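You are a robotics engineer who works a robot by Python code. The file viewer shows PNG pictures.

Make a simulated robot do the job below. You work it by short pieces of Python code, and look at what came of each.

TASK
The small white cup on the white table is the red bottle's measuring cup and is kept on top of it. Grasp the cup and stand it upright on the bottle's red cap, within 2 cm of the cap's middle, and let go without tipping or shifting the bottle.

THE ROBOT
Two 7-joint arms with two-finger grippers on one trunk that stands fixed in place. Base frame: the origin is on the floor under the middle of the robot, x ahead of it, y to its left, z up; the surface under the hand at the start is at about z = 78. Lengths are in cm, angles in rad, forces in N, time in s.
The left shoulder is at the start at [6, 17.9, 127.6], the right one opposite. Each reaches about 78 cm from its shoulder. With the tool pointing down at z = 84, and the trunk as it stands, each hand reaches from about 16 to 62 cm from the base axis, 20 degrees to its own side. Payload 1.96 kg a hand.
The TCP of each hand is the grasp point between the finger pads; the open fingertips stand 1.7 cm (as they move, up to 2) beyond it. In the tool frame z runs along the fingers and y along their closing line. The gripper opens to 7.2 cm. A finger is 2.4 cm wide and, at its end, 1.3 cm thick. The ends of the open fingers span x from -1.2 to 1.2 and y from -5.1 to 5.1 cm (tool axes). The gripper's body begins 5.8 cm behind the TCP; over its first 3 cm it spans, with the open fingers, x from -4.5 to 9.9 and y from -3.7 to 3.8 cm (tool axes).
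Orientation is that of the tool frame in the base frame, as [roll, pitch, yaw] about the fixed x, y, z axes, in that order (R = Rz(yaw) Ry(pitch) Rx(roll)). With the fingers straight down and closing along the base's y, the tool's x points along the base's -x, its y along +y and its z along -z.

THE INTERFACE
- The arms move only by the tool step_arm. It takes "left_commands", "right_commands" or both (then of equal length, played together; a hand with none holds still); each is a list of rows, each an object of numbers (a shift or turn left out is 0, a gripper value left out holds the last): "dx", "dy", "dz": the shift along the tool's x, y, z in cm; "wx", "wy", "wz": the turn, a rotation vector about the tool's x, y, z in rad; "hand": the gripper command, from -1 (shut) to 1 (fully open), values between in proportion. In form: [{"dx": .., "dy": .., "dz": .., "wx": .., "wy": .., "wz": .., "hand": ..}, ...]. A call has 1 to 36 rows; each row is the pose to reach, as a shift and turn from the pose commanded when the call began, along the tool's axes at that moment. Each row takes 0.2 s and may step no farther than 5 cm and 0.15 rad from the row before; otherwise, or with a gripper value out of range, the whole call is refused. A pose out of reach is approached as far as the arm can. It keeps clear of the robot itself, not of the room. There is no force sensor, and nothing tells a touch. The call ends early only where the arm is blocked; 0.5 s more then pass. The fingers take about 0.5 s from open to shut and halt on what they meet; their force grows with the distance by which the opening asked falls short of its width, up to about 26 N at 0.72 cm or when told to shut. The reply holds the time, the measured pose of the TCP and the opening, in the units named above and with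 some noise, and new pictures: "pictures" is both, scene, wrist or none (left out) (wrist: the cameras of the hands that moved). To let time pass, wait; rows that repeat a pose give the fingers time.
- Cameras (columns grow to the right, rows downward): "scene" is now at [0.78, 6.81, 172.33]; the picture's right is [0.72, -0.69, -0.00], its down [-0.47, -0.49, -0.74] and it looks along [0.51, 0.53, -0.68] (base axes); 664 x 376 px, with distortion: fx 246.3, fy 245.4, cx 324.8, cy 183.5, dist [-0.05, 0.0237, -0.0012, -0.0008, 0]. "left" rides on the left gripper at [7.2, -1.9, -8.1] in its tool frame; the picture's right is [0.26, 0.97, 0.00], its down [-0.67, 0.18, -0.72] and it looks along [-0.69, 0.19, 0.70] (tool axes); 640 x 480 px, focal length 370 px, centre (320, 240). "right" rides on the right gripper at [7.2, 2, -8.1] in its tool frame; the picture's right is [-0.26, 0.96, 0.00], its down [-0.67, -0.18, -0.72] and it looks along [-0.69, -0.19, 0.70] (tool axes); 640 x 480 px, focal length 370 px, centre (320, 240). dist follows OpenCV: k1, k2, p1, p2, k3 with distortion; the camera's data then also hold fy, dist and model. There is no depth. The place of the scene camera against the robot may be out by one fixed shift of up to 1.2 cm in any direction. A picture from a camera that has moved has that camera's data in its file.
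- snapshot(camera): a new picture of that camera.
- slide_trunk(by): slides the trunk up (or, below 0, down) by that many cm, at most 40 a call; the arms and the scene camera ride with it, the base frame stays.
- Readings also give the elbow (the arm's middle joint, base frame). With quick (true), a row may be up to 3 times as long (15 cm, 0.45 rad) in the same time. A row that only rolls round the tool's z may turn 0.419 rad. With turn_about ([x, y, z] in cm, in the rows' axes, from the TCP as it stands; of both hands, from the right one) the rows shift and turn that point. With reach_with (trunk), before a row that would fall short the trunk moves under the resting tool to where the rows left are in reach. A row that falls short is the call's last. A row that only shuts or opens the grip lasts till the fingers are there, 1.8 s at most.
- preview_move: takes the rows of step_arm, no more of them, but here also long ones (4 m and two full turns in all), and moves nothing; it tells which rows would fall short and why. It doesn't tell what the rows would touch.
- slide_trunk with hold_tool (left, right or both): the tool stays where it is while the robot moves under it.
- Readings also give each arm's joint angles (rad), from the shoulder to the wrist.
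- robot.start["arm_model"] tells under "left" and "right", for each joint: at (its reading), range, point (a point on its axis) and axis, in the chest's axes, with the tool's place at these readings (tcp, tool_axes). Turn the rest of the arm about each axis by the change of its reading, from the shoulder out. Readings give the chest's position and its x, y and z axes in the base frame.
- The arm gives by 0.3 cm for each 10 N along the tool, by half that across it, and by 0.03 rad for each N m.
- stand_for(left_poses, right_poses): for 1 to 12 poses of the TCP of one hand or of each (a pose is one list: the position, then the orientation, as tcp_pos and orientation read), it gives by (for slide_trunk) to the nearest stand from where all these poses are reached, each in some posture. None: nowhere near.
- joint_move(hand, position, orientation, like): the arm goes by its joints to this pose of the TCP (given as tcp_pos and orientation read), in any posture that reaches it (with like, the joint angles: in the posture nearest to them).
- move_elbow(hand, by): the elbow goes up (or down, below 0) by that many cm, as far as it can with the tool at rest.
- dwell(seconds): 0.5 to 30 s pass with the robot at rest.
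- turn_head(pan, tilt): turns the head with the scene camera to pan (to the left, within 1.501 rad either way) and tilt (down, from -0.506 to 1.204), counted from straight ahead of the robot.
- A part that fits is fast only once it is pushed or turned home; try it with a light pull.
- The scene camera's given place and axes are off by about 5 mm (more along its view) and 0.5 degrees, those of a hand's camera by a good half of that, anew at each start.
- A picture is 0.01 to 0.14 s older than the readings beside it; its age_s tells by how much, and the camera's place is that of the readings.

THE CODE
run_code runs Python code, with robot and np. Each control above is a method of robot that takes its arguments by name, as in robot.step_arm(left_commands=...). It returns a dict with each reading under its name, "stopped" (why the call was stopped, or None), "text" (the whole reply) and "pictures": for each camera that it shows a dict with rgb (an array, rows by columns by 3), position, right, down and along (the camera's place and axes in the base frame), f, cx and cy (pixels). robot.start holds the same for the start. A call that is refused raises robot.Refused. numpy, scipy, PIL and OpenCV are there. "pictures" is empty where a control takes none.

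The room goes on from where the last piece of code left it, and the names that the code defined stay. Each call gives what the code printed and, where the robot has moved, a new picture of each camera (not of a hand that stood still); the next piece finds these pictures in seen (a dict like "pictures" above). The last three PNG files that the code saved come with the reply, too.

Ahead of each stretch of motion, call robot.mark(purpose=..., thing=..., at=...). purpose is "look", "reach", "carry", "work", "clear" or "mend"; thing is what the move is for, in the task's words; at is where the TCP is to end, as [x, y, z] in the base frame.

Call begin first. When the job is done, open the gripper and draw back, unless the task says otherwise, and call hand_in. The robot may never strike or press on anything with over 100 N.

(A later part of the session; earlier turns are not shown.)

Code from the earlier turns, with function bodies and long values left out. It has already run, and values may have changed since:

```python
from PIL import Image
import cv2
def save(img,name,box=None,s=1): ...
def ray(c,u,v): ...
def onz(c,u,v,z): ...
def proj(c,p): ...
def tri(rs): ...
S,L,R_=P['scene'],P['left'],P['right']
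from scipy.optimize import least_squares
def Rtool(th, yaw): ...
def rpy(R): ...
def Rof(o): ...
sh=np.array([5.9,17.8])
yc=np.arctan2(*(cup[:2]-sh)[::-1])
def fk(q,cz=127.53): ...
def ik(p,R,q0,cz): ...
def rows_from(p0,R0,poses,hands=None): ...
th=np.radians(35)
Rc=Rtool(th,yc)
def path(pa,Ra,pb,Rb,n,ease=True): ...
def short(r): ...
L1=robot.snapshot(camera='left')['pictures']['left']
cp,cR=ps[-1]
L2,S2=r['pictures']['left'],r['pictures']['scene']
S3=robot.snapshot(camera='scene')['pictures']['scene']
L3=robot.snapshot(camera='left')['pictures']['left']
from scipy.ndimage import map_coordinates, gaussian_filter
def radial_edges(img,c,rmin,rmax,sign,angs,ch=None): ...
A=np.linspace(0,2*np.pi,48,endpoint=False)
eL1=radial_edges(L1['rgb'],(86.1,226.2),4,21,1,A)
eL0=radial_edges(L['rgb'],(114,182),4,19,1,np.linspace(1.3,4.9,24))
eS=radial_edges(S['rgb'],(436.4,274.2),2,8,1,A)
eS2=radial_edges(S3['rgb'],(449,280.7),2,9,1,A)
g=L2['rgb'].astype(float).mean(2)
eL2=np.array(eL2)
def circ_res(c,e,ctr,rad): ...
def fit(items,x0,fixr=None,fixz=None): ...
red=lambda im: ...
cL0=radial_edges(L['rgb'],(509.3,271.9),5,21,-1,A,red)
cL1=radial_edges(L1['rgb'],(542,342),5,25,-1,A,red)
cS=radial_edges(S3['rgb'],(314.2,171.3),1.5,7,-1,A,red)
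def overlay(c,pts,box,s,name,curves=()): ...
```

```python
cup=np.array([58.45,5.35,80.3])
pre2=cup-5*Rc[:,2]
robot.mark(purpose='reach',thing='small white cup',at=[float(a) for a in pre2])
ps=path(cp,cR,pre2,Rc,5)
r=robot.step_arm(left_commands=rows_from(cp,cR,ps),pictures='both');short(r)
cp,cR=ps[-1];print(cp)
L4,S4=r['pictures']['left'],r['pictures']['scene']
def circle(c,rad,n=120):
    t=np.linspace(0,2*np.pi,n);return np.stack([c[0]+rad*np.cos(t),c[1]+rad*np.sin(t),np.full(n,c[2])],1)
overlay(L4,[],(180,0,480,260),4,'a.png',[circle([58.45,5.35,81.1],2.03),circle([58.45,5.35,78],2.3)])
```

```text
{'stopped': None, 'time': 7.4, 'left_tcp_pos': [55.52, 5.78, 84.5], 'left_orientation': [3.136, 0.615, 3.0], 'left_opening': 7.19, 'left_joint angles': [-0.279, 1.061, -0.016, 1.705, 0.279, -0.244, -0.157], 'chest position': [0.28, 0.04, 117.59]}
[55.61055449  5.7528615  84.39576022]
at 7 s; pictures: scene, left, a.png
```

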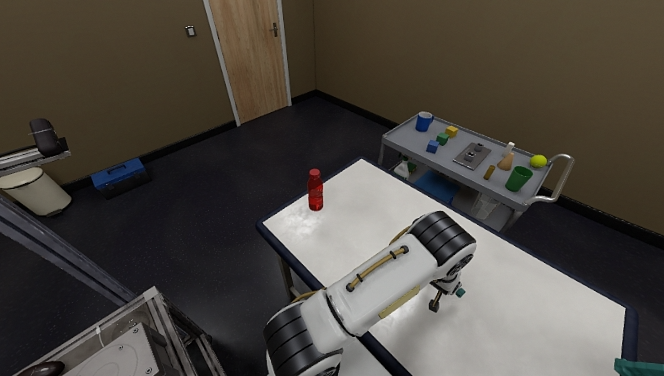

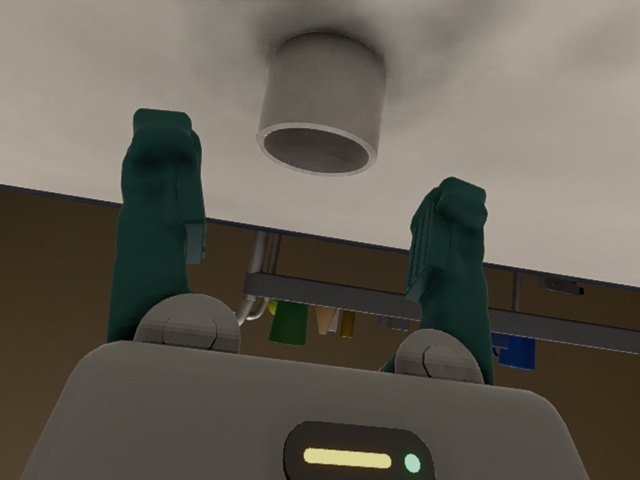

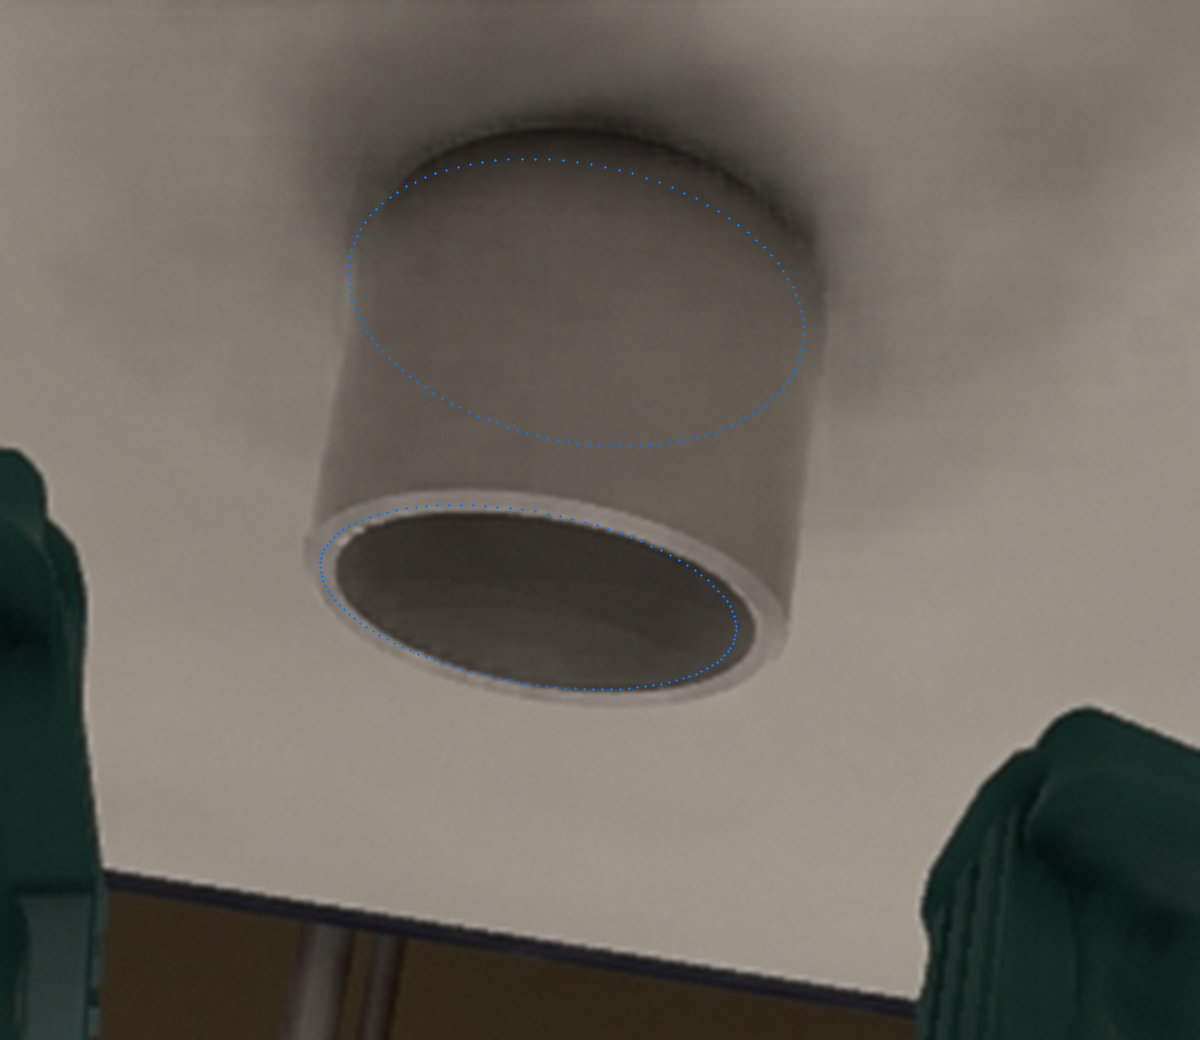

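```python
def snap_edges(c,ctr,rad,ts,sign,w=5,ch=None):
    # edge points along image normals of a projected circle; sign>0: brighter outward
    g=c['rgb'].astype(float).mean(2) if ch is None else ch(c['rgb'].astype(float))
    Pt=lambda t,rr:proj(c,[ctr[0]+rr*np.cos(t),ctr[1]+rr*np.sin(t),ctr[2]])[0]
    out=[]
    for t in ts:
        p=Pt(t,rad);tg=Pt(t+.01,rad)-p;n=np.array([tg[1],-tg[0]]);n/=np.linalg.norm(n)
        if n@(Pt(t,rad+.1)-p)<0:n=-n
        s=np.arange(-w,w,.1);pr=gaussian_filter(map_coordinates(g,[p[1]+s*n[1],p[0]+s*n[0]],order=3,mode='nearest'),5)
        d=np.gradient(pr);i=np.argmax(sign*d if sign else np.abs(d))
        if 2<i<len(s)-3: out.append(p+s[i]*n)
    return np.array(out)
eL4=snap_edges(L4,[58.45,5.5,81.1],2.03,A,1)
print('L2+L4',fit([(L2,eL2,1),(L4,eL4,1)],[58.5,5.4,81,2.0]))
for z in (80.8,81,81.2,81.4): print(z,fit([(L4,eL4,1)],[58.5,5.4,81,2.0],fixz=z))
x,_=fit([(L2,eL2,1),(L4,eL4,1)],[58.5,5.4,81,2.0])
eo=snap_edges(L4,x[:3],2.33,np.linspace(2.2,4.0,20),-1,w=3)
print('outer',[ (rr,round(float(np.median(circ_res(L4,eo,x[:3],rr))),2)) for rr in (2.2,2.25,2.3,2.35,2.4)])
eb=snap_edges(L4,[x[0],x[1],77.7],2.33,np.linspace(2.2,4.0,20),1,w=4)
print('base',[ (z,round(float(np.median(circ_res(L4,eb,[x[0],x[1],z],2.33))),2)) for z in (77.4,77.5,77.6,77.7,77.8,77.9,78)])
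overlay(L4,np.r_[eL4,eo,eb],(220,10,420,200),6,'a.png',[circle(x[:3],x[3]),circle(x[:3],2.33),circle([x[0],x[1],77.7],2.33)])
```

```text
L2+L4 (array([58.34,  5.5 , 81.17,  2.02]), 0.4)
80.8 (array([59.19,  5.52, 81.  ,  2.15]), 0.34)
81 (array([58.72,  5.51, 81.  ,  2.08]), 0.34)
81.2 (array([58.25,  5.51, 81.  ,  2.01]), 0.34)
81.4 (array([57.78,  5.51, 81.  ,  1.94]), 0.34)
outer [(2.2, -2.68), (2.25, -1.88), (2.3, -1.04), (2.35, -0.22), (2.4, 0.6)]
base [(77.4, 8.65), (77.5, 6.3), (77.6, 4.02), (77.7, 1.7), (77.8, -0.77), (77.9, -3.28), (78, -5.84)]
at 7 s; pictures: a.png
```

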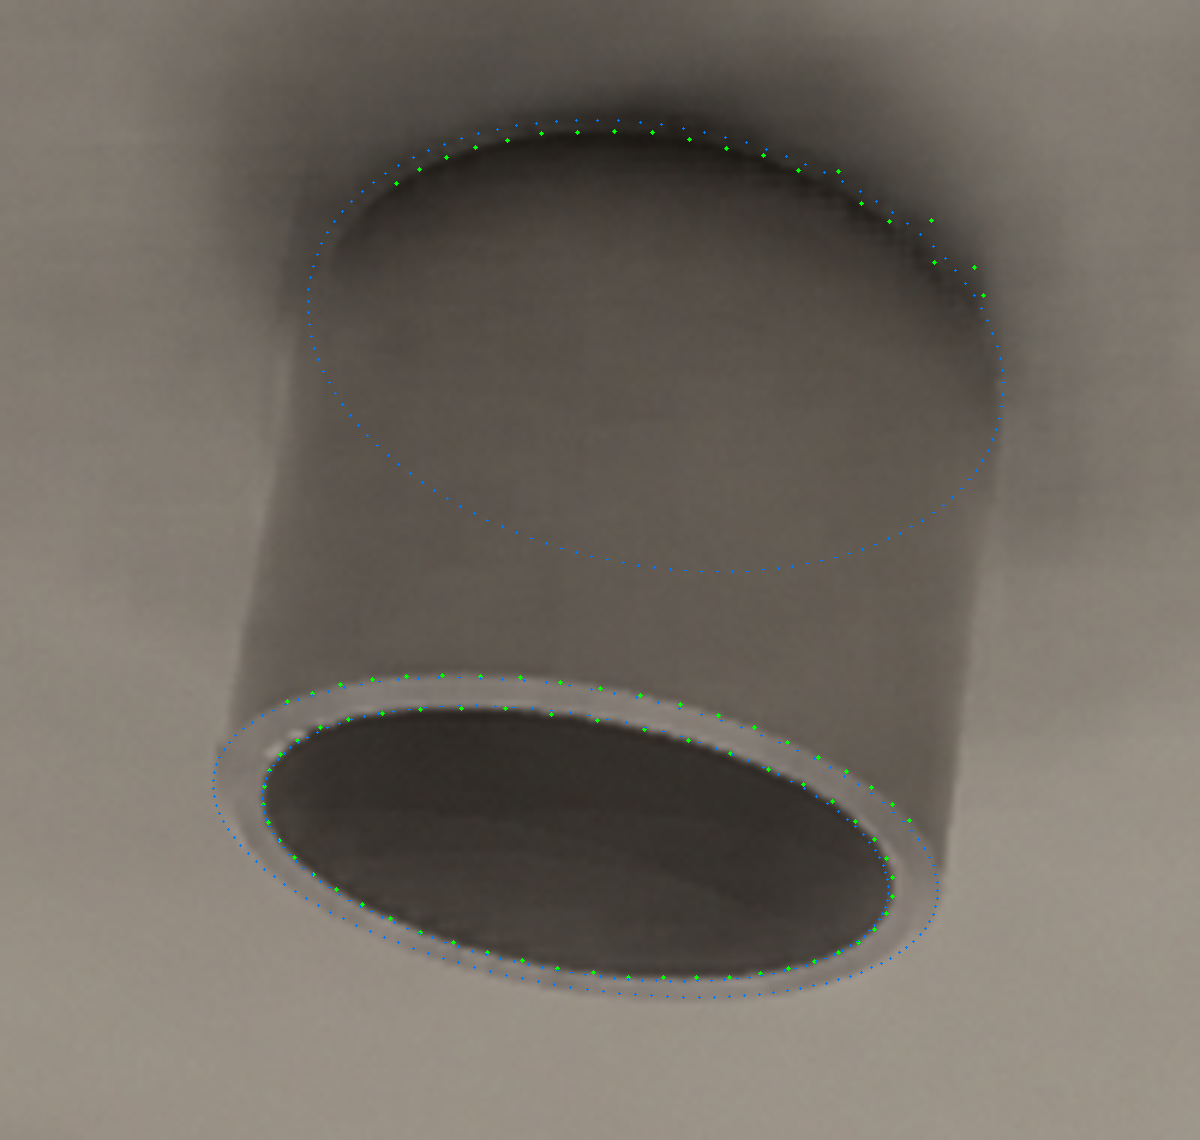

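```python
g=np.array([58.38,5.48,80.55])
robot.mark(purpose='reach',thing='small white cup',at=[float(a) for a in g])
ps=path(cp,cR,g,Rc,5)
ps2=ps+[ps[-1]]*2
r=robot.step_arm(left_commands=rows_from(cp,cR,ps2,[None]*6+[0.14]),pictures='both');short(r)
cp,cR=ps[-1]
L5=r['pictures']['left'];G=r
overlay(L5,[],(150,60,490,340),3.5,'a.png',[circle([58.34,5.5,81.17],2.02),circle([58.34,5.5,81.17],2.33),circle([58.34,5.5,77.77],2.33)])
```

```text
{'stopped': None, 'time': 9.7, 'left_tcp_pos': [58.35, 5.54, 80.63], 'left_orientation': [3.138, 0.612, 2.999], 'left_opening': 4.67, 'left_joint angles': [-0.283, 1.237, -0.033, 1.477, 0.286, -0.187, -0.159], 'chest position': [0.29, 0.03, 117.59]}
at 10 s; pictures: scene, left, a.png
```

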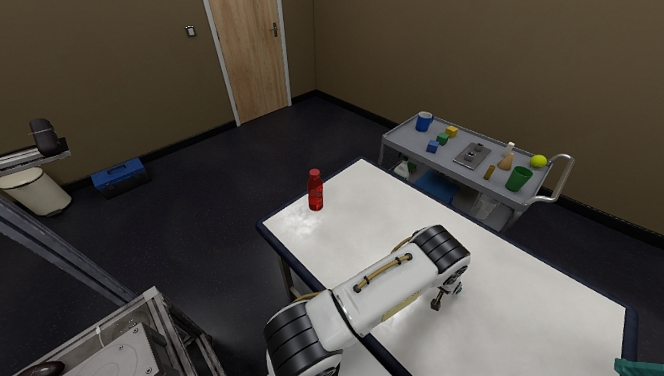

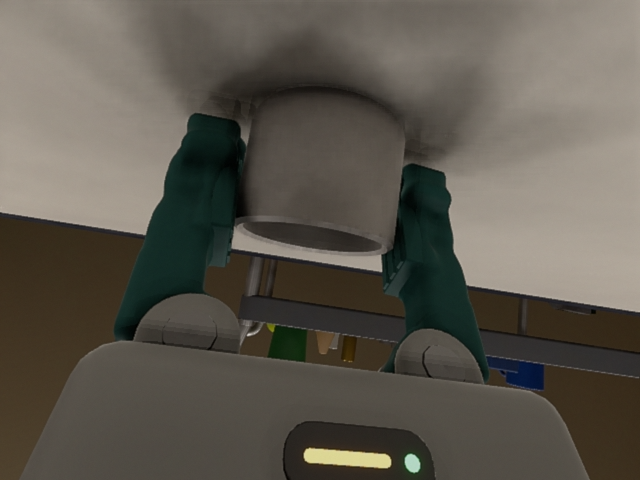

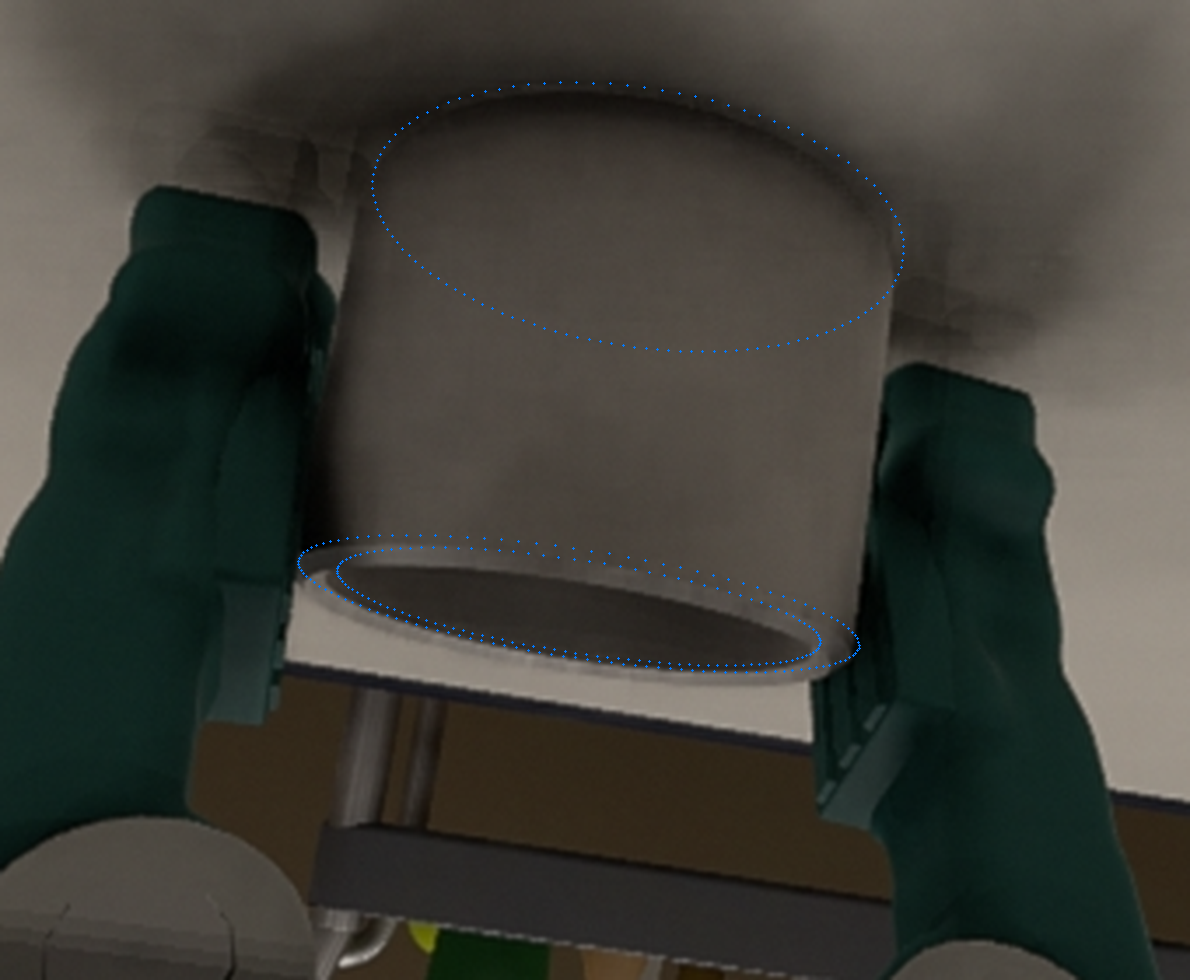

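```python
capc=np.array([50.4,64.9,98.5])
hb=np.arctan2(*(capc[:2]-sh)[::-1]);rb=np.linalg.norm(capc[:2]-sh)
h0=np.arctan2(*(cp[:2]-sh)[::-1]);r0=np.linalg.norm(cp[:2]-sh)
h1=hb-0.085;r1=rb-1.5;z1=105.2;y1=hb-0.06
from scipy.interpolate import interp1d
u=np.linspace(0,1,400)
a=u**1.6;zz=cp[2]+(z1-cp[2])*(1-(1-u)**2.4)
hh=h0+(h1-h0)*a;rr=r0+(r1-r0)*a
pts=np.stack([sh[0]+rr*np.cos(hh),sh[1]+rr*np.sin(hh),zz],1)
sl=np.r_[0,np.cumsum(np.linalg.norm(np.diff(pts,axis=0),axis=1))]
n=24;t=np.arange(1,n+1)/n;t=0.3*t+0.7*(3*t**2-2*t**3)
ui=np.interp(t*sl[-1],sl,u)
ps=[(np.array([np.interp(k,u,pts[:,j]) for j in range(3)]),Rtool(th,yc+(y1-yc)*k**1.6)) for k in ui]
print(sl[-1],np.linalg.norm(np.diff([cp]+[p for p,_ in ps],axis=0),axis=1).round(1))
rows=rows_from(cp,cR,ps)
pv=robot.preview_move(left_commands=rows)['text'];print(pv)
if 'every row is in reach' in pv:
    robot.mark(purpose='carry',thing='small white cup',at=[float(a) for a in ps[-1][0]])
    r=robot.step_arm(left_commands=rows,pictures='both');short(r)
    cp,cR=ps[-1];print(cp,rpy(cR))
    L6,S6=r['pictures']['left'],r['pictures']['scene'];G6=r
    overlay(L6,[],(280,0,640,270),3,'a.png',[circle(capc,2.1)])
```

```text
67.93453903392353 [1.1 1.5 2.  2.3 2.7 2.9 3.2 3.4 3.6 3.7 3.8 3.8 3.8 3.8 3.7 3.6 3.4 3.2
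 2.9 2.7 2.3 2.  1.5 1.1]
every row is in reach
{'stopped': None, 'time': 15.5, 'left_tcp_pos': [53.05, 59.98, 105.15], 'left_orientation': [-3.139, 0.615, -2.386], 'left_opening': 4.67, 'left_joint angles': [0.559, 0.881, -0.283, 1.204, 0.377, 0.478, -0.201], 'chest position': [0.31, 0.08, 117.71]}
[ 53.11903506  59.95307254 105.2       ] [-3.141592653589793, 0.6108652381980155, -2.3878178297957735]
at 16 s; pictures: scene, left, a.png
```

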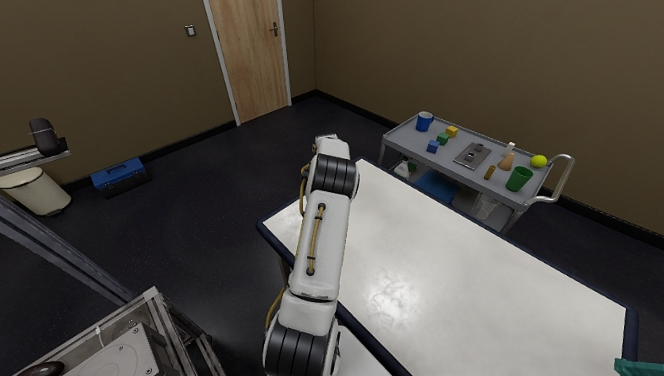

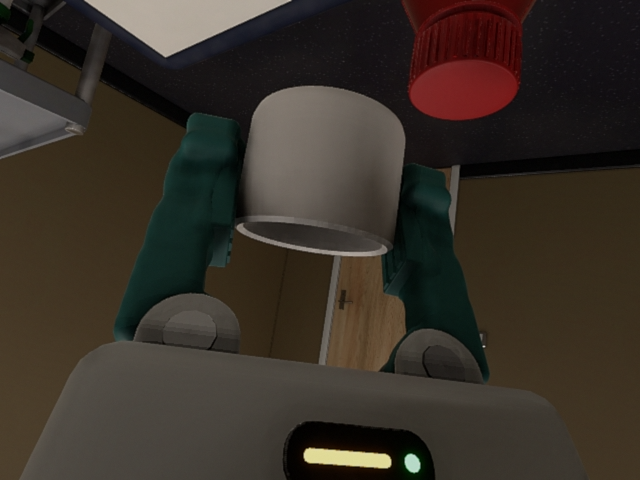

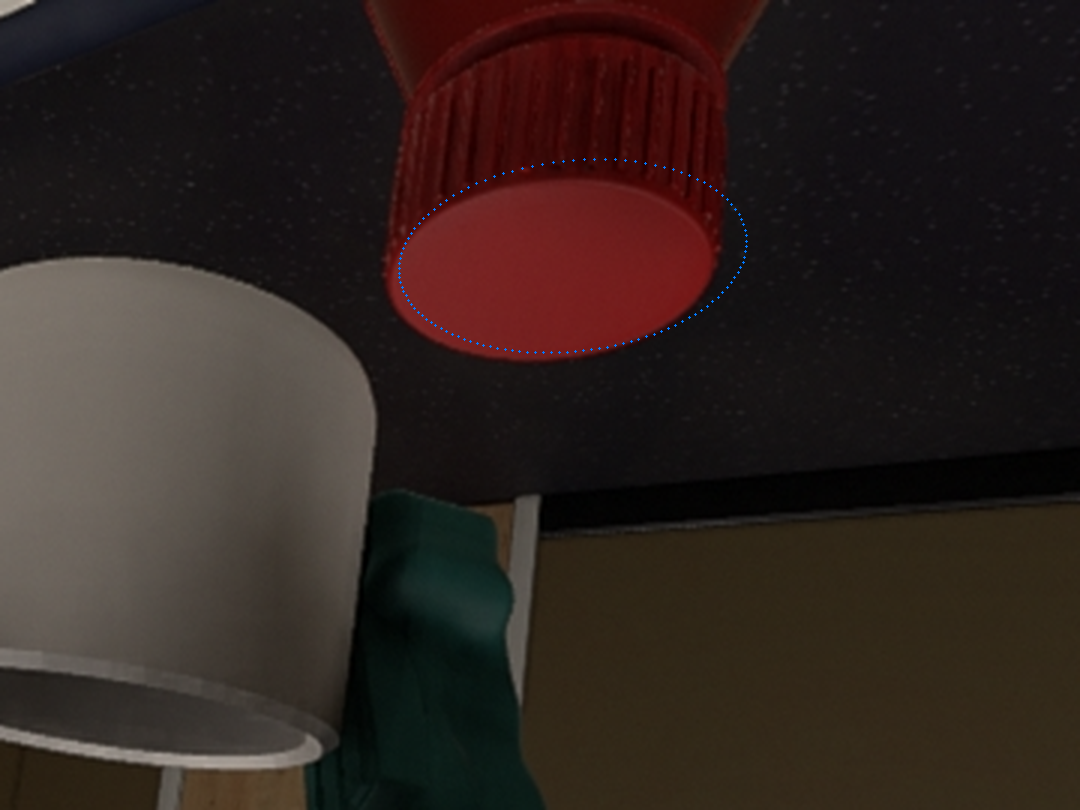

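```python
cL6=snap_edges(L6,[50.85,65.1,98.5],2.0,A,-1,w=5,ch=red)
print('all',fit([(L,cL0,1),(L1,cL1,1),(L6,cL6,1)],[50.7,65.,98.4,2.0]))
print('all+S',fit([(L,cL0,1),(L1,cL1,1),(L6,cL6,1),(S3,cS,1)],[50.7,65.,98.4,2.0]))
for z in (98,98.2,98.4,98.6,98.8): print(z,'L6',fit([(L6,cL6,1)],[50.7,65.,98.4,2.0],fixz=z),'L1',fit([(L1,cL1,1)],[50.7,65.,98.4,2.0],fixz=z),'L0',fit([(L,cL0,1)],[50.7,65.,98.4,2.0],fixz=z),'S',fit([(S3,cS,1)],[50.7,65.,98.4,2.0],fixz=z))
x6,_=fit([(L,cL0,1),(L1,cL1,1),(L6,cL6,1)],[50.7,65.,98.4,2.0])
overlay(L6,cL6,(390,30,540,140),7,'a.png',[circle(x6[:3],x6[3])])
# cup in hand: silhouette fit
tp=np.array(G6['left_tcp_pos'])
yb6=y1+np.pi
eb6=snap_edges(L6,tp+[0,0,-2.8],2.33,yb6+np.linspace(-1.35,1.35,30),-1,w=6)
print('base',fit([(L6,eb6,1)],list(tp+[0,0,-2.8])+[2.33],fixr=2.33)[0]-np.r_[tp,0])
xb=fit([(L6,eb6,1)],list(tp+[0,0,-2.8])+[2.33],fixr=2.33)[0]
overlay(L6,eb6,(220,70,420,270),5,'b.png',[circle(xb[:3],2.33),circle(xb[:3]+[0,0,3.4],2.33),circle(xb[:3]+[0,0,3.4],2.02)])
```

```text
all (array([50.89, 65.63, 98.12,  2.11]), 1.07)
all+S (array([50.88, 65.61, 98.13,  2.11]), 0.94)
98 L6 (array([50.95, 65.83, 98.4 ,  2.14]), 0.72) L1 (array([51.09, 65.72, 98.4 ,  2.16]), 0.55) L0 (array([50.84, 65.42, 98.4 ,  2.12]), 0.25) S (array([51.11, 65.67, 98.4 ,  2.08]), 0.09)
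98.2 L6 (array([50.86, 65.53, 98.4 ,  2.1 ]), 0.72) L1 (array([50.8 , 65.39, 98.4 ,  2.14]), 0.55) L0 (array([50.65, 65.21, 98.4 ,  2.1 ]), 0.25) S (array([50.95, 65.49, 98.4 ,  2.08]), 0.09)
98.4 L6 (array([50.77, 65.23, 98.4 ,  2.05]), 0.72) L1 (array([50.51, 65.06, 98.4 ,  2.12]), 0.55) L0 (array([50.45, 64.99, 98.4 ,  2.09]), 0.25) S (array([50.8 , 65.31, 98.4 ,  2.07]), 0.09)
98.6 L6 (array([50.68, 64.94, 98.4 ,  2.01]), 0.72) L1 (array([50.22, 64.74, 98.4 ,  2.1 ]), 0.55) L0 (array([50.26, 64.77, 98.4 ,  2.08]), 0.25) S (array([50.64, 65.12, 98.4 ,  2.06]), 0.09)
98.8 L6 (array([50.59, 64.64, 98.4 ,  1.96]), 0.72) L1 (array([49.93, 64.41, 98.4 ,  2.08]), 0.55) L0 (array([50.07, 64.55, 98.4 ,  2.06]), 0.25) S (array([50.49, 64.94, 98.4 ,  2.06]), 0.09)
base [ 0.17  0.17 -2.97  2.33]
at 16 s; pictures: a.png, b.png
```

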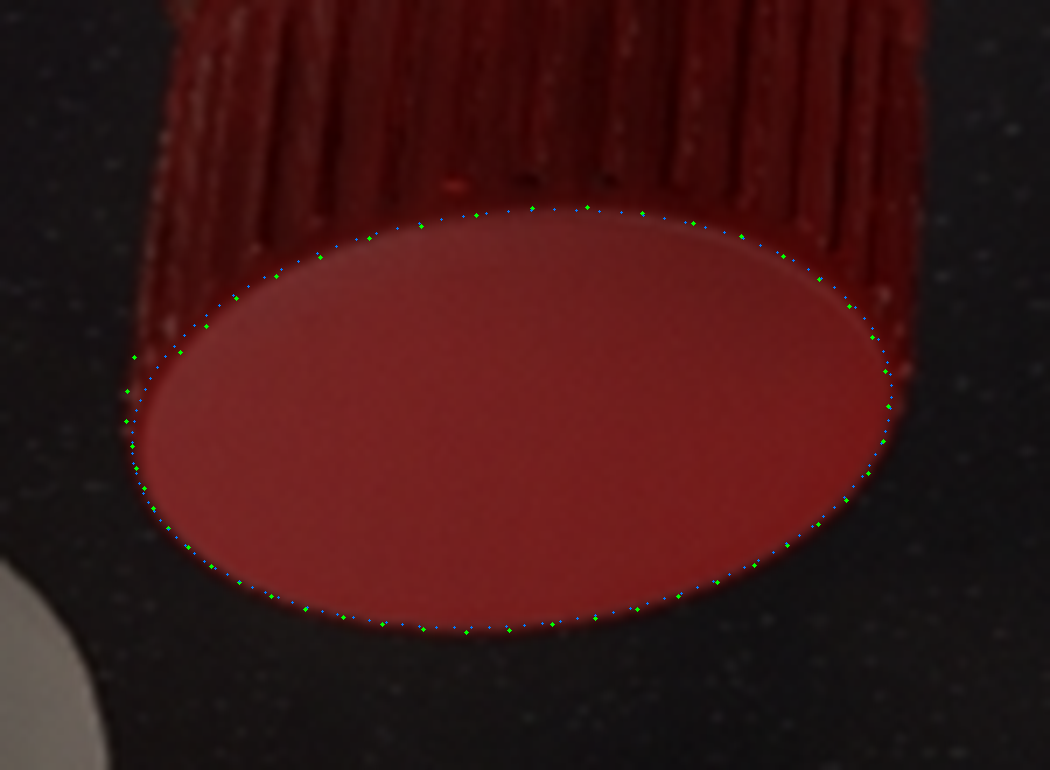

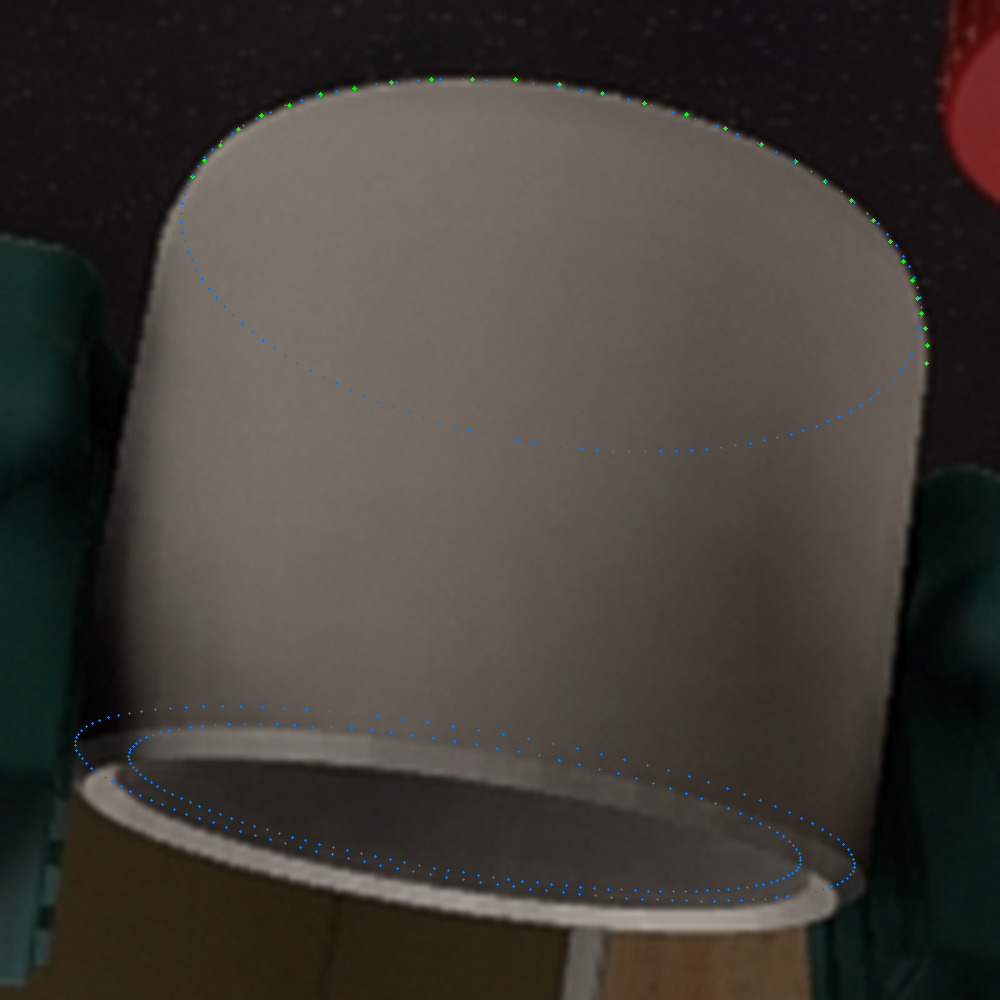

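```python
Rb=Rtool(th,hb)
tgt=np.array([50.83,65.48,102.0])
n=7;t=np.arange(1,n+1)/n;t=0.4*t+0.6*(3*t**2-2*t**3)
ps=[]
for k in t:
    a=1-(1-k)**1.8;b=k**1.8
    ps.append((np.r_[cp[:2]+(tgt[:2]-cp[:2])*a,cp[2]+(tgt[2]-cp[2])*b],Rtool(th,y1+(hb-y1)*a)))
robot.mark(purpose='carry',thing='small white cup',at=[float(a) for a in tgt])
r=robot.step_arm(left_commands=rows_from(cp,cR,ps),pictures='both');short(r)
cp,cR=ps[-1];print(cp,rpy(cR))
L7=r['pictures']['left'];G7=r
overlay(L7,[],(200,0,440,180),5,'a.png',[circle([50.87,65.55,98.17],2.1)])
```

```text
{'stopped': None, 'time': 17.3, 'left_tcp_pos': [50.62, 65.56, 101.95], 'left_orientation': [-3.14, 0.609, -2.328], 'left_opening': 4.67, 'left_joint angles': [0.688, 1.04, -0.26, 1.018, 0.4, 0.508, -0.23], 'chest position': [0.31, 0.11, 117.71]}
[ 50.83  65.48 102.  ] [3.1415926535897927, 0.6108652381980151, -2.3278178297957735]
at 17 s; pictures: scene, left, a.png
```

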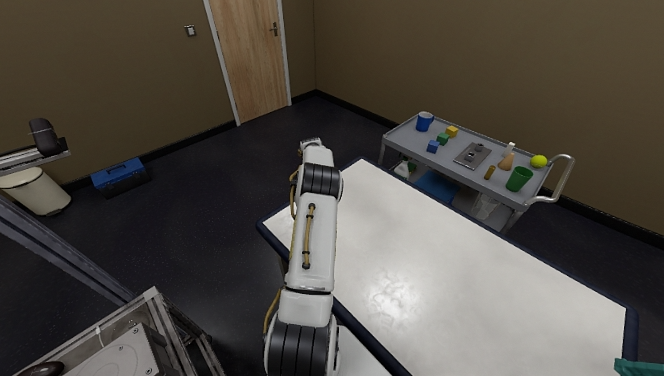

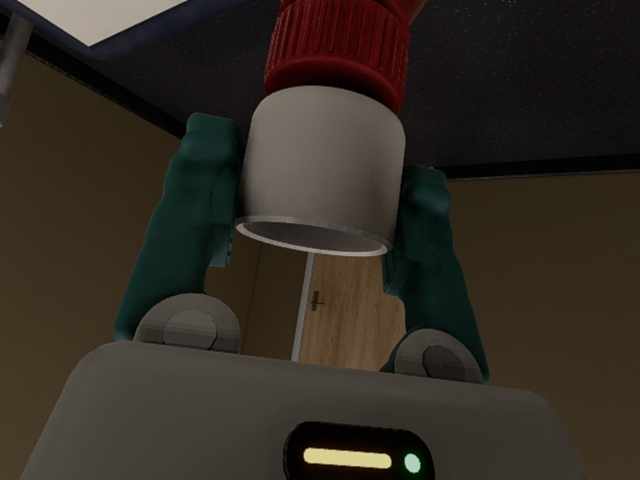

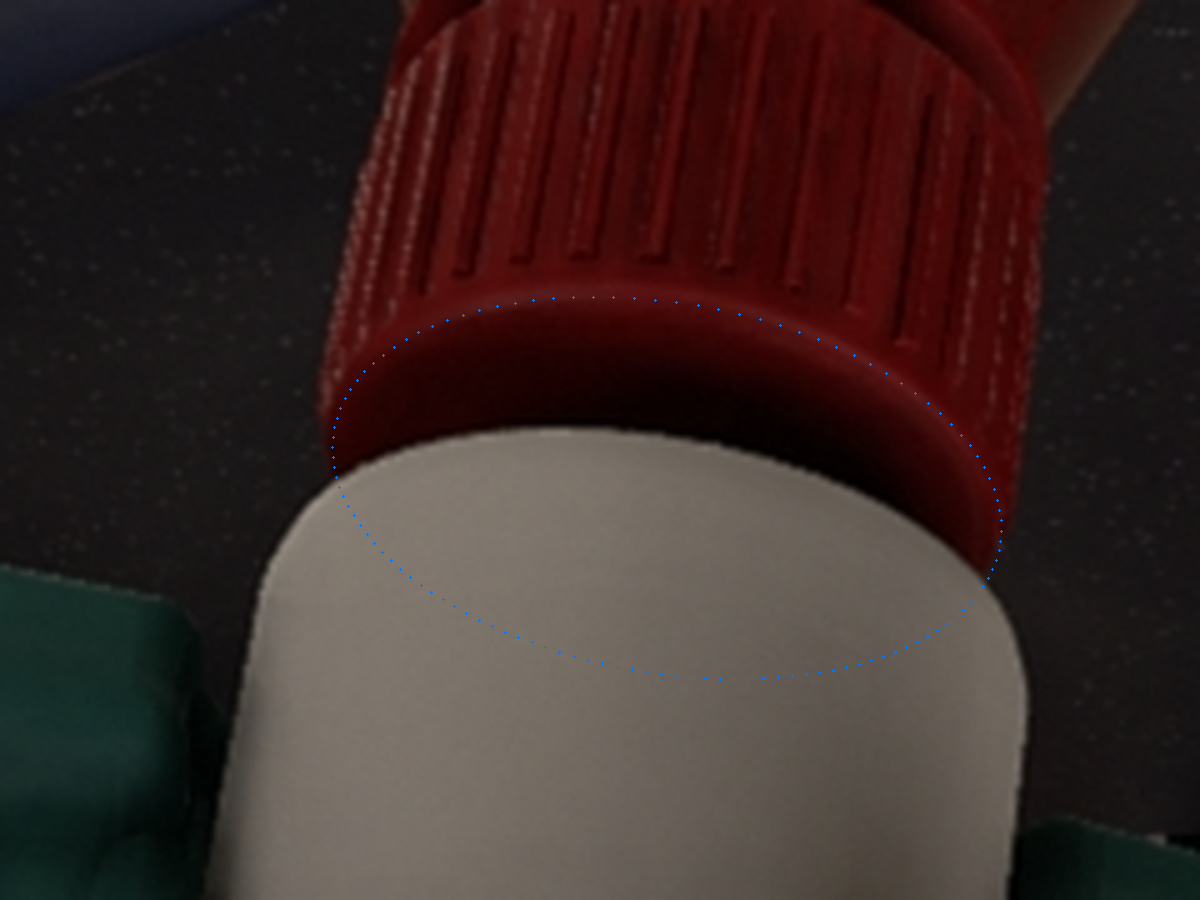

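```python
tp=np.array(G7['left_tcp_pos'])
eb7=snap_edges(L7,tp+[0.17,0.17,-2.97],2.33,hb+np.pi+np.linspace(-1.35,1.35,30),-1,w=4,ch=lambda im:im[...,1])
for rad in (2.25,2.33):
    xb=fit([(L7,eb7,1)],list(tp+[0,0,-2.8])+[2.33],fixr=rad);print(rad,xb,xb[0][:3]-tp)
# rim: bright far lip outer edge + silhouette sides
er=snap_edges(L7,tp+[0.1,0.1,0.62],2.33,hb+np.linspace(-1.3,1.3,24),-1,w=3)
ei=snap_edges(L7,tp+[0.1,0.1,0.62],2.02,A,1,w=3)
xi=fit([(L7,ei,1)],list(tp+[0,0,.6])+[2.02],fixr=2.02);print('rim',xi,xi[0][:3]-tp)
# cap near edge
ec=snap_edges(L7,[50.87,65.55,98.13],2.11,hb+np.pi+np.linspace(-1.4,1.4,30),1,w=4,ch=lambda im:-im[...,1])
print('cap',fit([(L6,cL6,1),(L7,ec,1)],[50.87,65.55,98.15,2.1]))
overlay(L7,np.r_[eb7,ei,ec],(220,30,420,270),4.5,'a.png',[circle(xi[0][:3],2.02)])
```

```text
2.25 (array([50.54, 65.2 , 99.34,  2.33]), 1.42) [-0.08 -0.36 -2.61]
2.33 (array([50.74, 65.5 , 99.16,  2.33]), 1.42) [ 0.12 -0.06 -2.79]
rim (array([ 50.87,  65.75, 102.52,   2.02]), 1.15) [0.25 0.19 0.57]
cap (array([50.83, 65.43, 98.23,  2.12]), 1.31)
at 17 s; pictures: a.png
```

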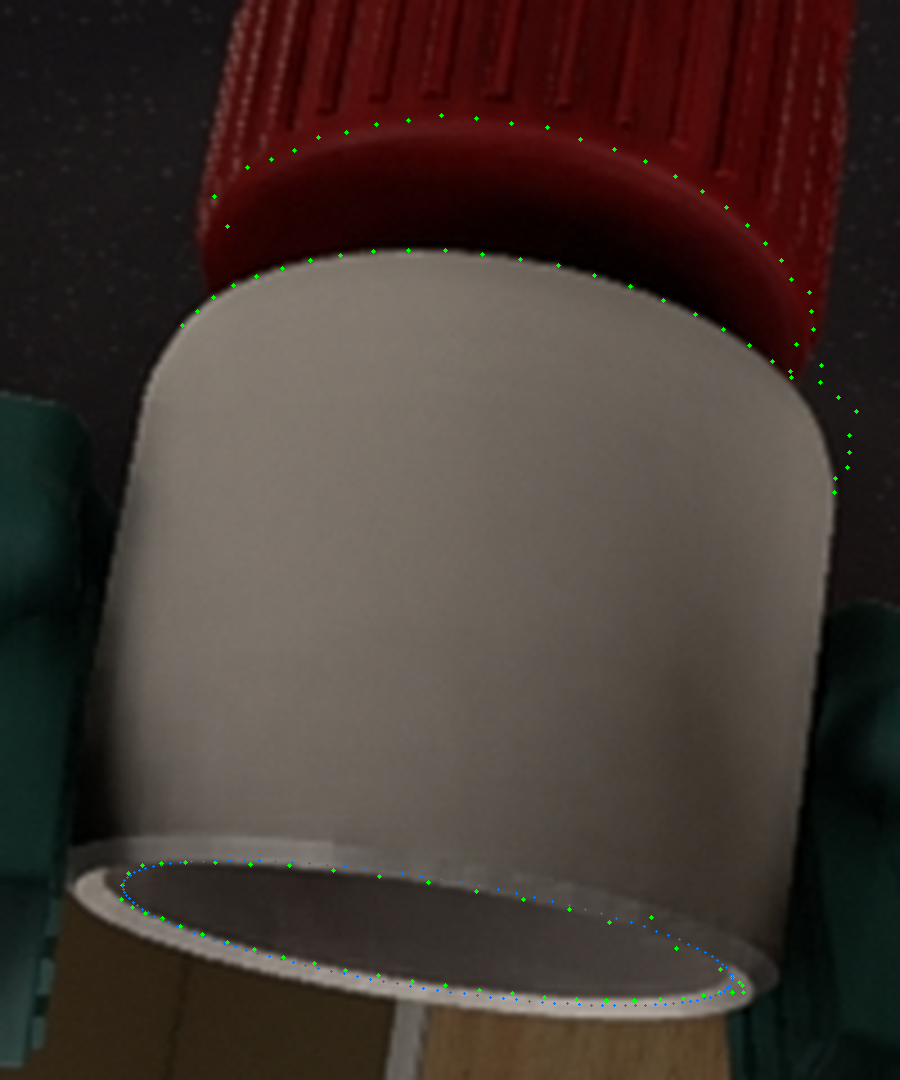

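```python
tgt=cp+np.array([0.04,-0.03,-0.97])
robot.mark(purpose='carry',thing='small white cup',at=[float(a) for a in tgt])
ps=[(cp+(tgt-cp)*k,cR) for k in (0.4,0.7,0.9,1.0)]
r=robot.step_arm(left_commands=rows_from(cp,cR,ps),pictures='wrist');short(r)
cp,cR=ps[-1];print(cp)
L8=r['pictures']['left'];G8=r
overlay(L8,[],(200,0,440,280),4,'a.png',[circle([50.85,65.5,98.18],2.1)])
save(L8['rgb'],'b.png',(230,50,430,170),6)
```

```text
{'stopped': None, 'time': 18.2, 'left_tcp_pos': [50.81, 65.57, 101.36], 'left_orientation': [3.141, 0.611, -2.33], 'left_opening': 4.67, 'left_joint angles': [0.688, 1.056, -0.257, 1.014, 0.401, 0.494, -0.23], 'chest position': [0.2, -0.09, 117.61]}
[ 50.87  65.45 101.03]
at 18 s; pictures: scene, left, a.png, b.png
```

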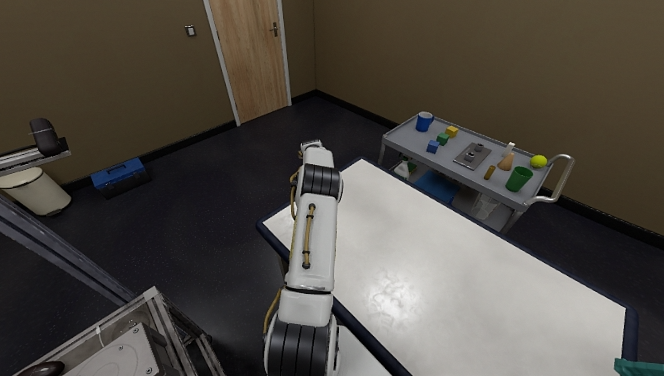

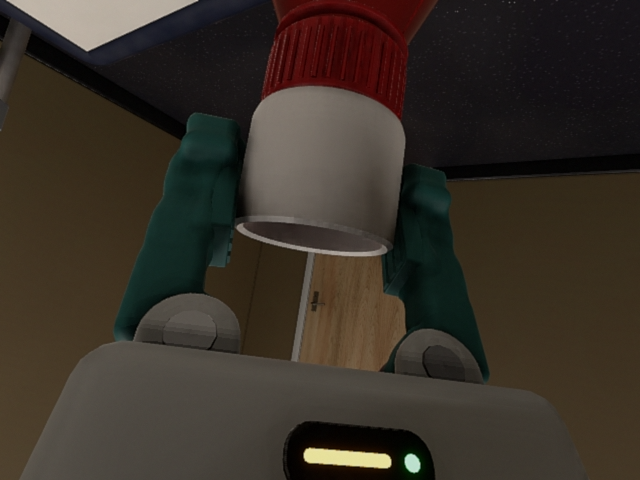

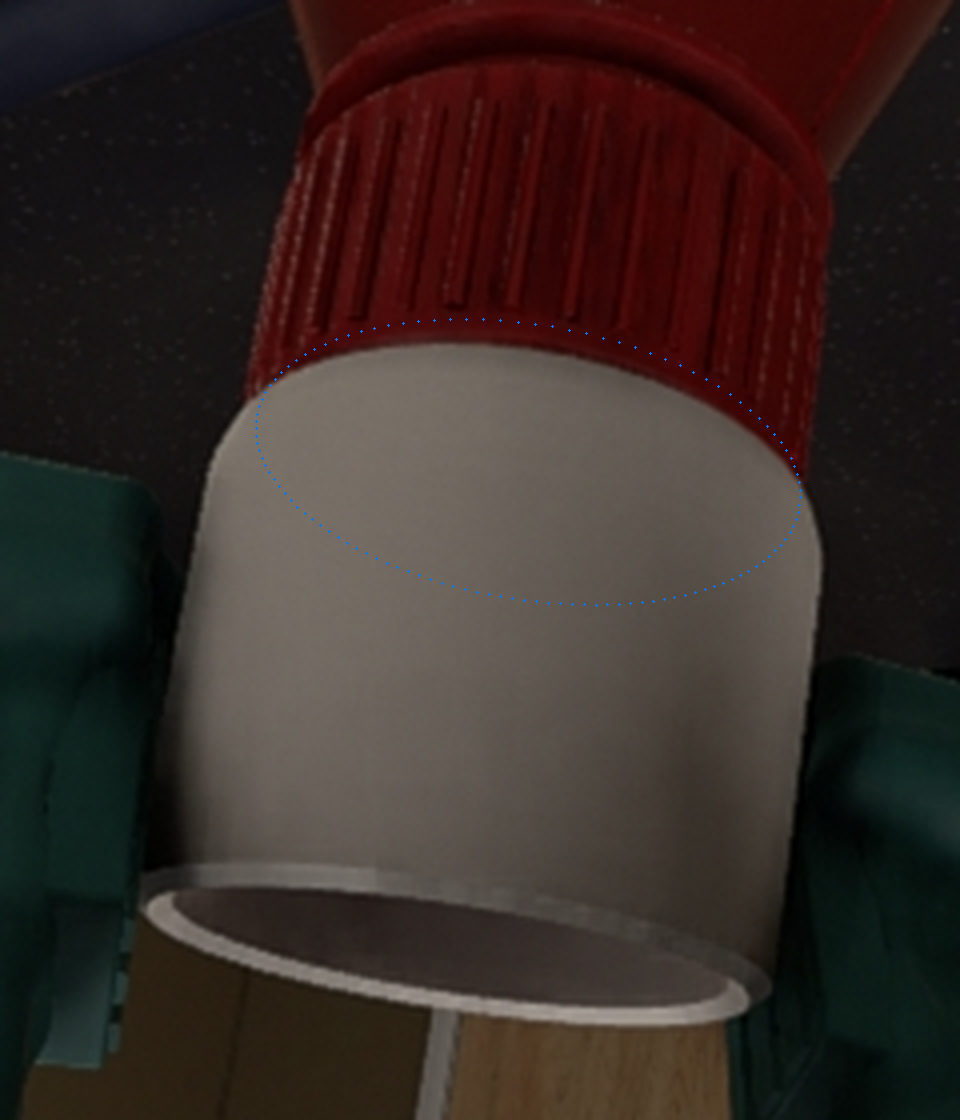

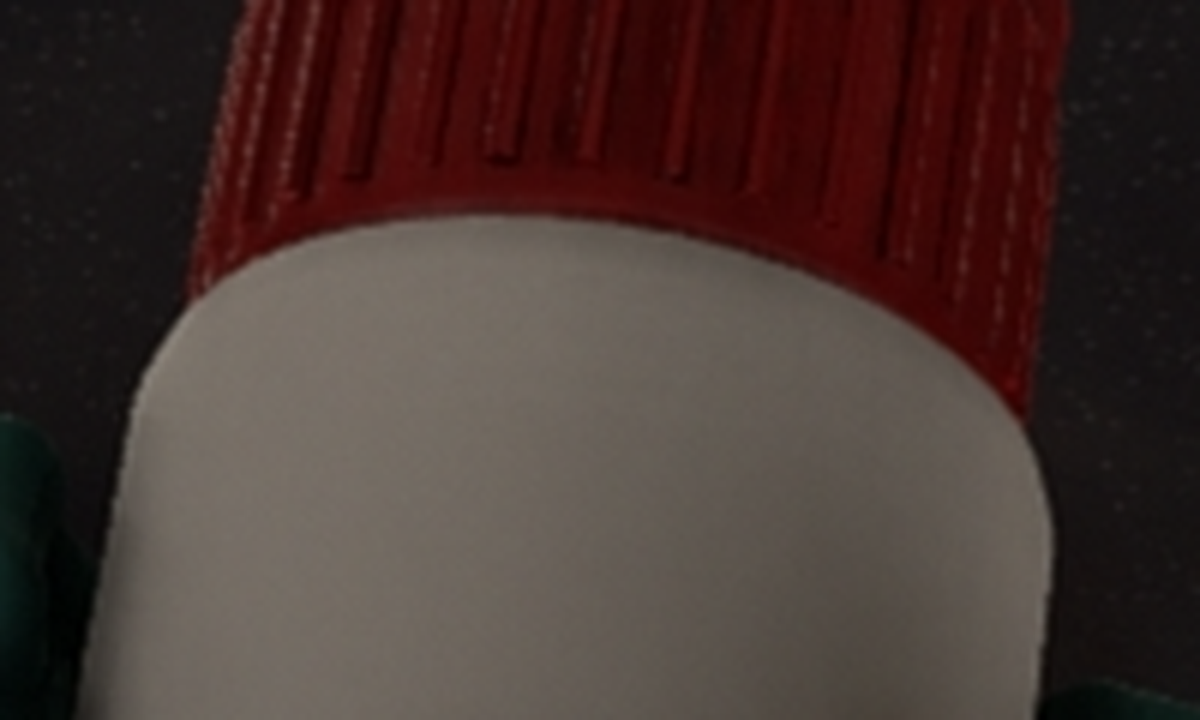

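```python
for i in range(3):
    r=robot.snapshot(camera='left');short(r);print(r['pictures']['left']['position'])
L9=r['pictures']['left']
print(G7['chest axes'],G8['chest axes'])
def shift(a,b,box):
    A_=cv2.cvtColor(a['rgb'],cv2.COLOR_RGB2GRAY)[box[1]:box[3],box[0]:box[2]].astype(np.float32)
    B_=cv2.cvtColor(b['rgb'],cv2.COLOR_RGB2GRAY)[box[1]:box[3],box[0]:box[2]].astype(np.float32)
    return np.round(cv2.phaseCorrelate(A_,B_)[0],2)
print('cup in hand 7->9',shift(L7,L9,(230,190,410,270)),'cap 8->9',shift(L8,L9,(260,10,420,85)))
save(L9['rgb'],'a.png',(230,0,450,170),5)
```

```text
{'stopped': None}
[ 44.92  56.63 103.83]
{'stopped': None}
[ 44.92  56.63 103.83]
{'stopped': None}
[ 44.92  56.63 103.83]
[[1.0, 0.0, -0.0022], [0.0, 1.0, -0.0008], [0.0022, 0.0008, 1.0]] [[1.0, 0.0, -0.0017], [0.0, 1.0, -0.0002], [0.0017, 0.0002, 1.0]]
cup in hand 7->9 [-0.05 -0.03] cap 8->9 [0.04 0.54]
at 18 s; pictures: a.png
```

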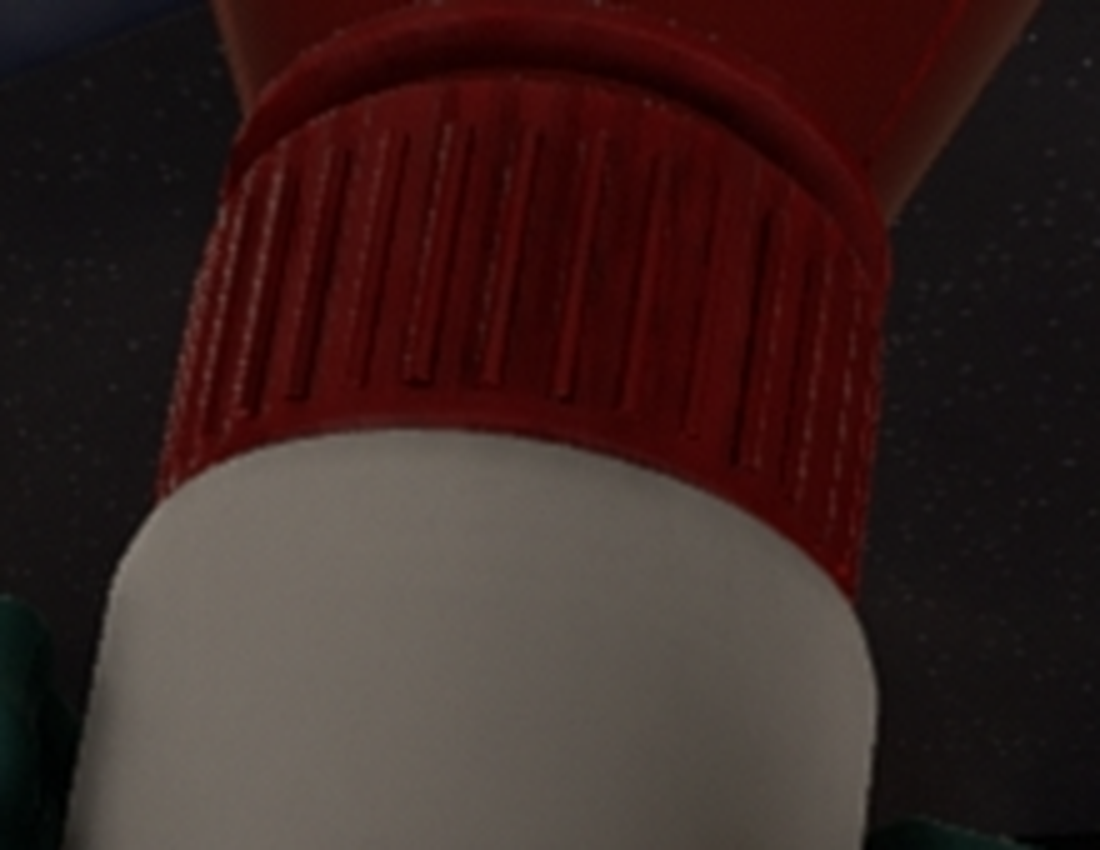

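```python
ub=np.array([np.cos(hb),np.sin(hb),0]);zt=cR[:,2]
B=[cp,cp-7*zt,cp-15*ub+np.array([0,0,7.])]
n=8;t=np.arange(1,n+1)/n;t=0.3*t+0.7*(3*t**2-2*t**3)
ps=[(cp,cR)]+[((1-k)**2*B[0]+2*k*(1-k)*B[1]+k*k*B[2],cR) for k in t]
robot.mark(purpose='clear',thing='small white cup',at=[float(a) for a in ps[-1][0]])
r=robot.step_arm(left_commands=rows_from(cp,cR,ps,[1.0]*len(ps)),pictures='both');short(r)
cp,cR=ps[-1]
L10=r['pictures']['left']
overlay(L10,[],(220,0,440,220),5,'a.png',[circle([50.85,65.5,98.2],2.1),circle([50.85,65.5,101.8],2.02)])
```

```text
{'stopped': None, 'time': 21.0, 'left_tcp_pos': [40.44, 54.63, 108.1], 'left_orientation': [3.141, 0.612, -2.332], 'left_opening': 7.17, 'left_joint angles': [0.607, 0.396, -0.25, 1.894, 0.367, 0.262, -0.321], 'chest position': [0.2, -0.09, 117.6]}
at 21 s; pictures: scene, left, a.png
```

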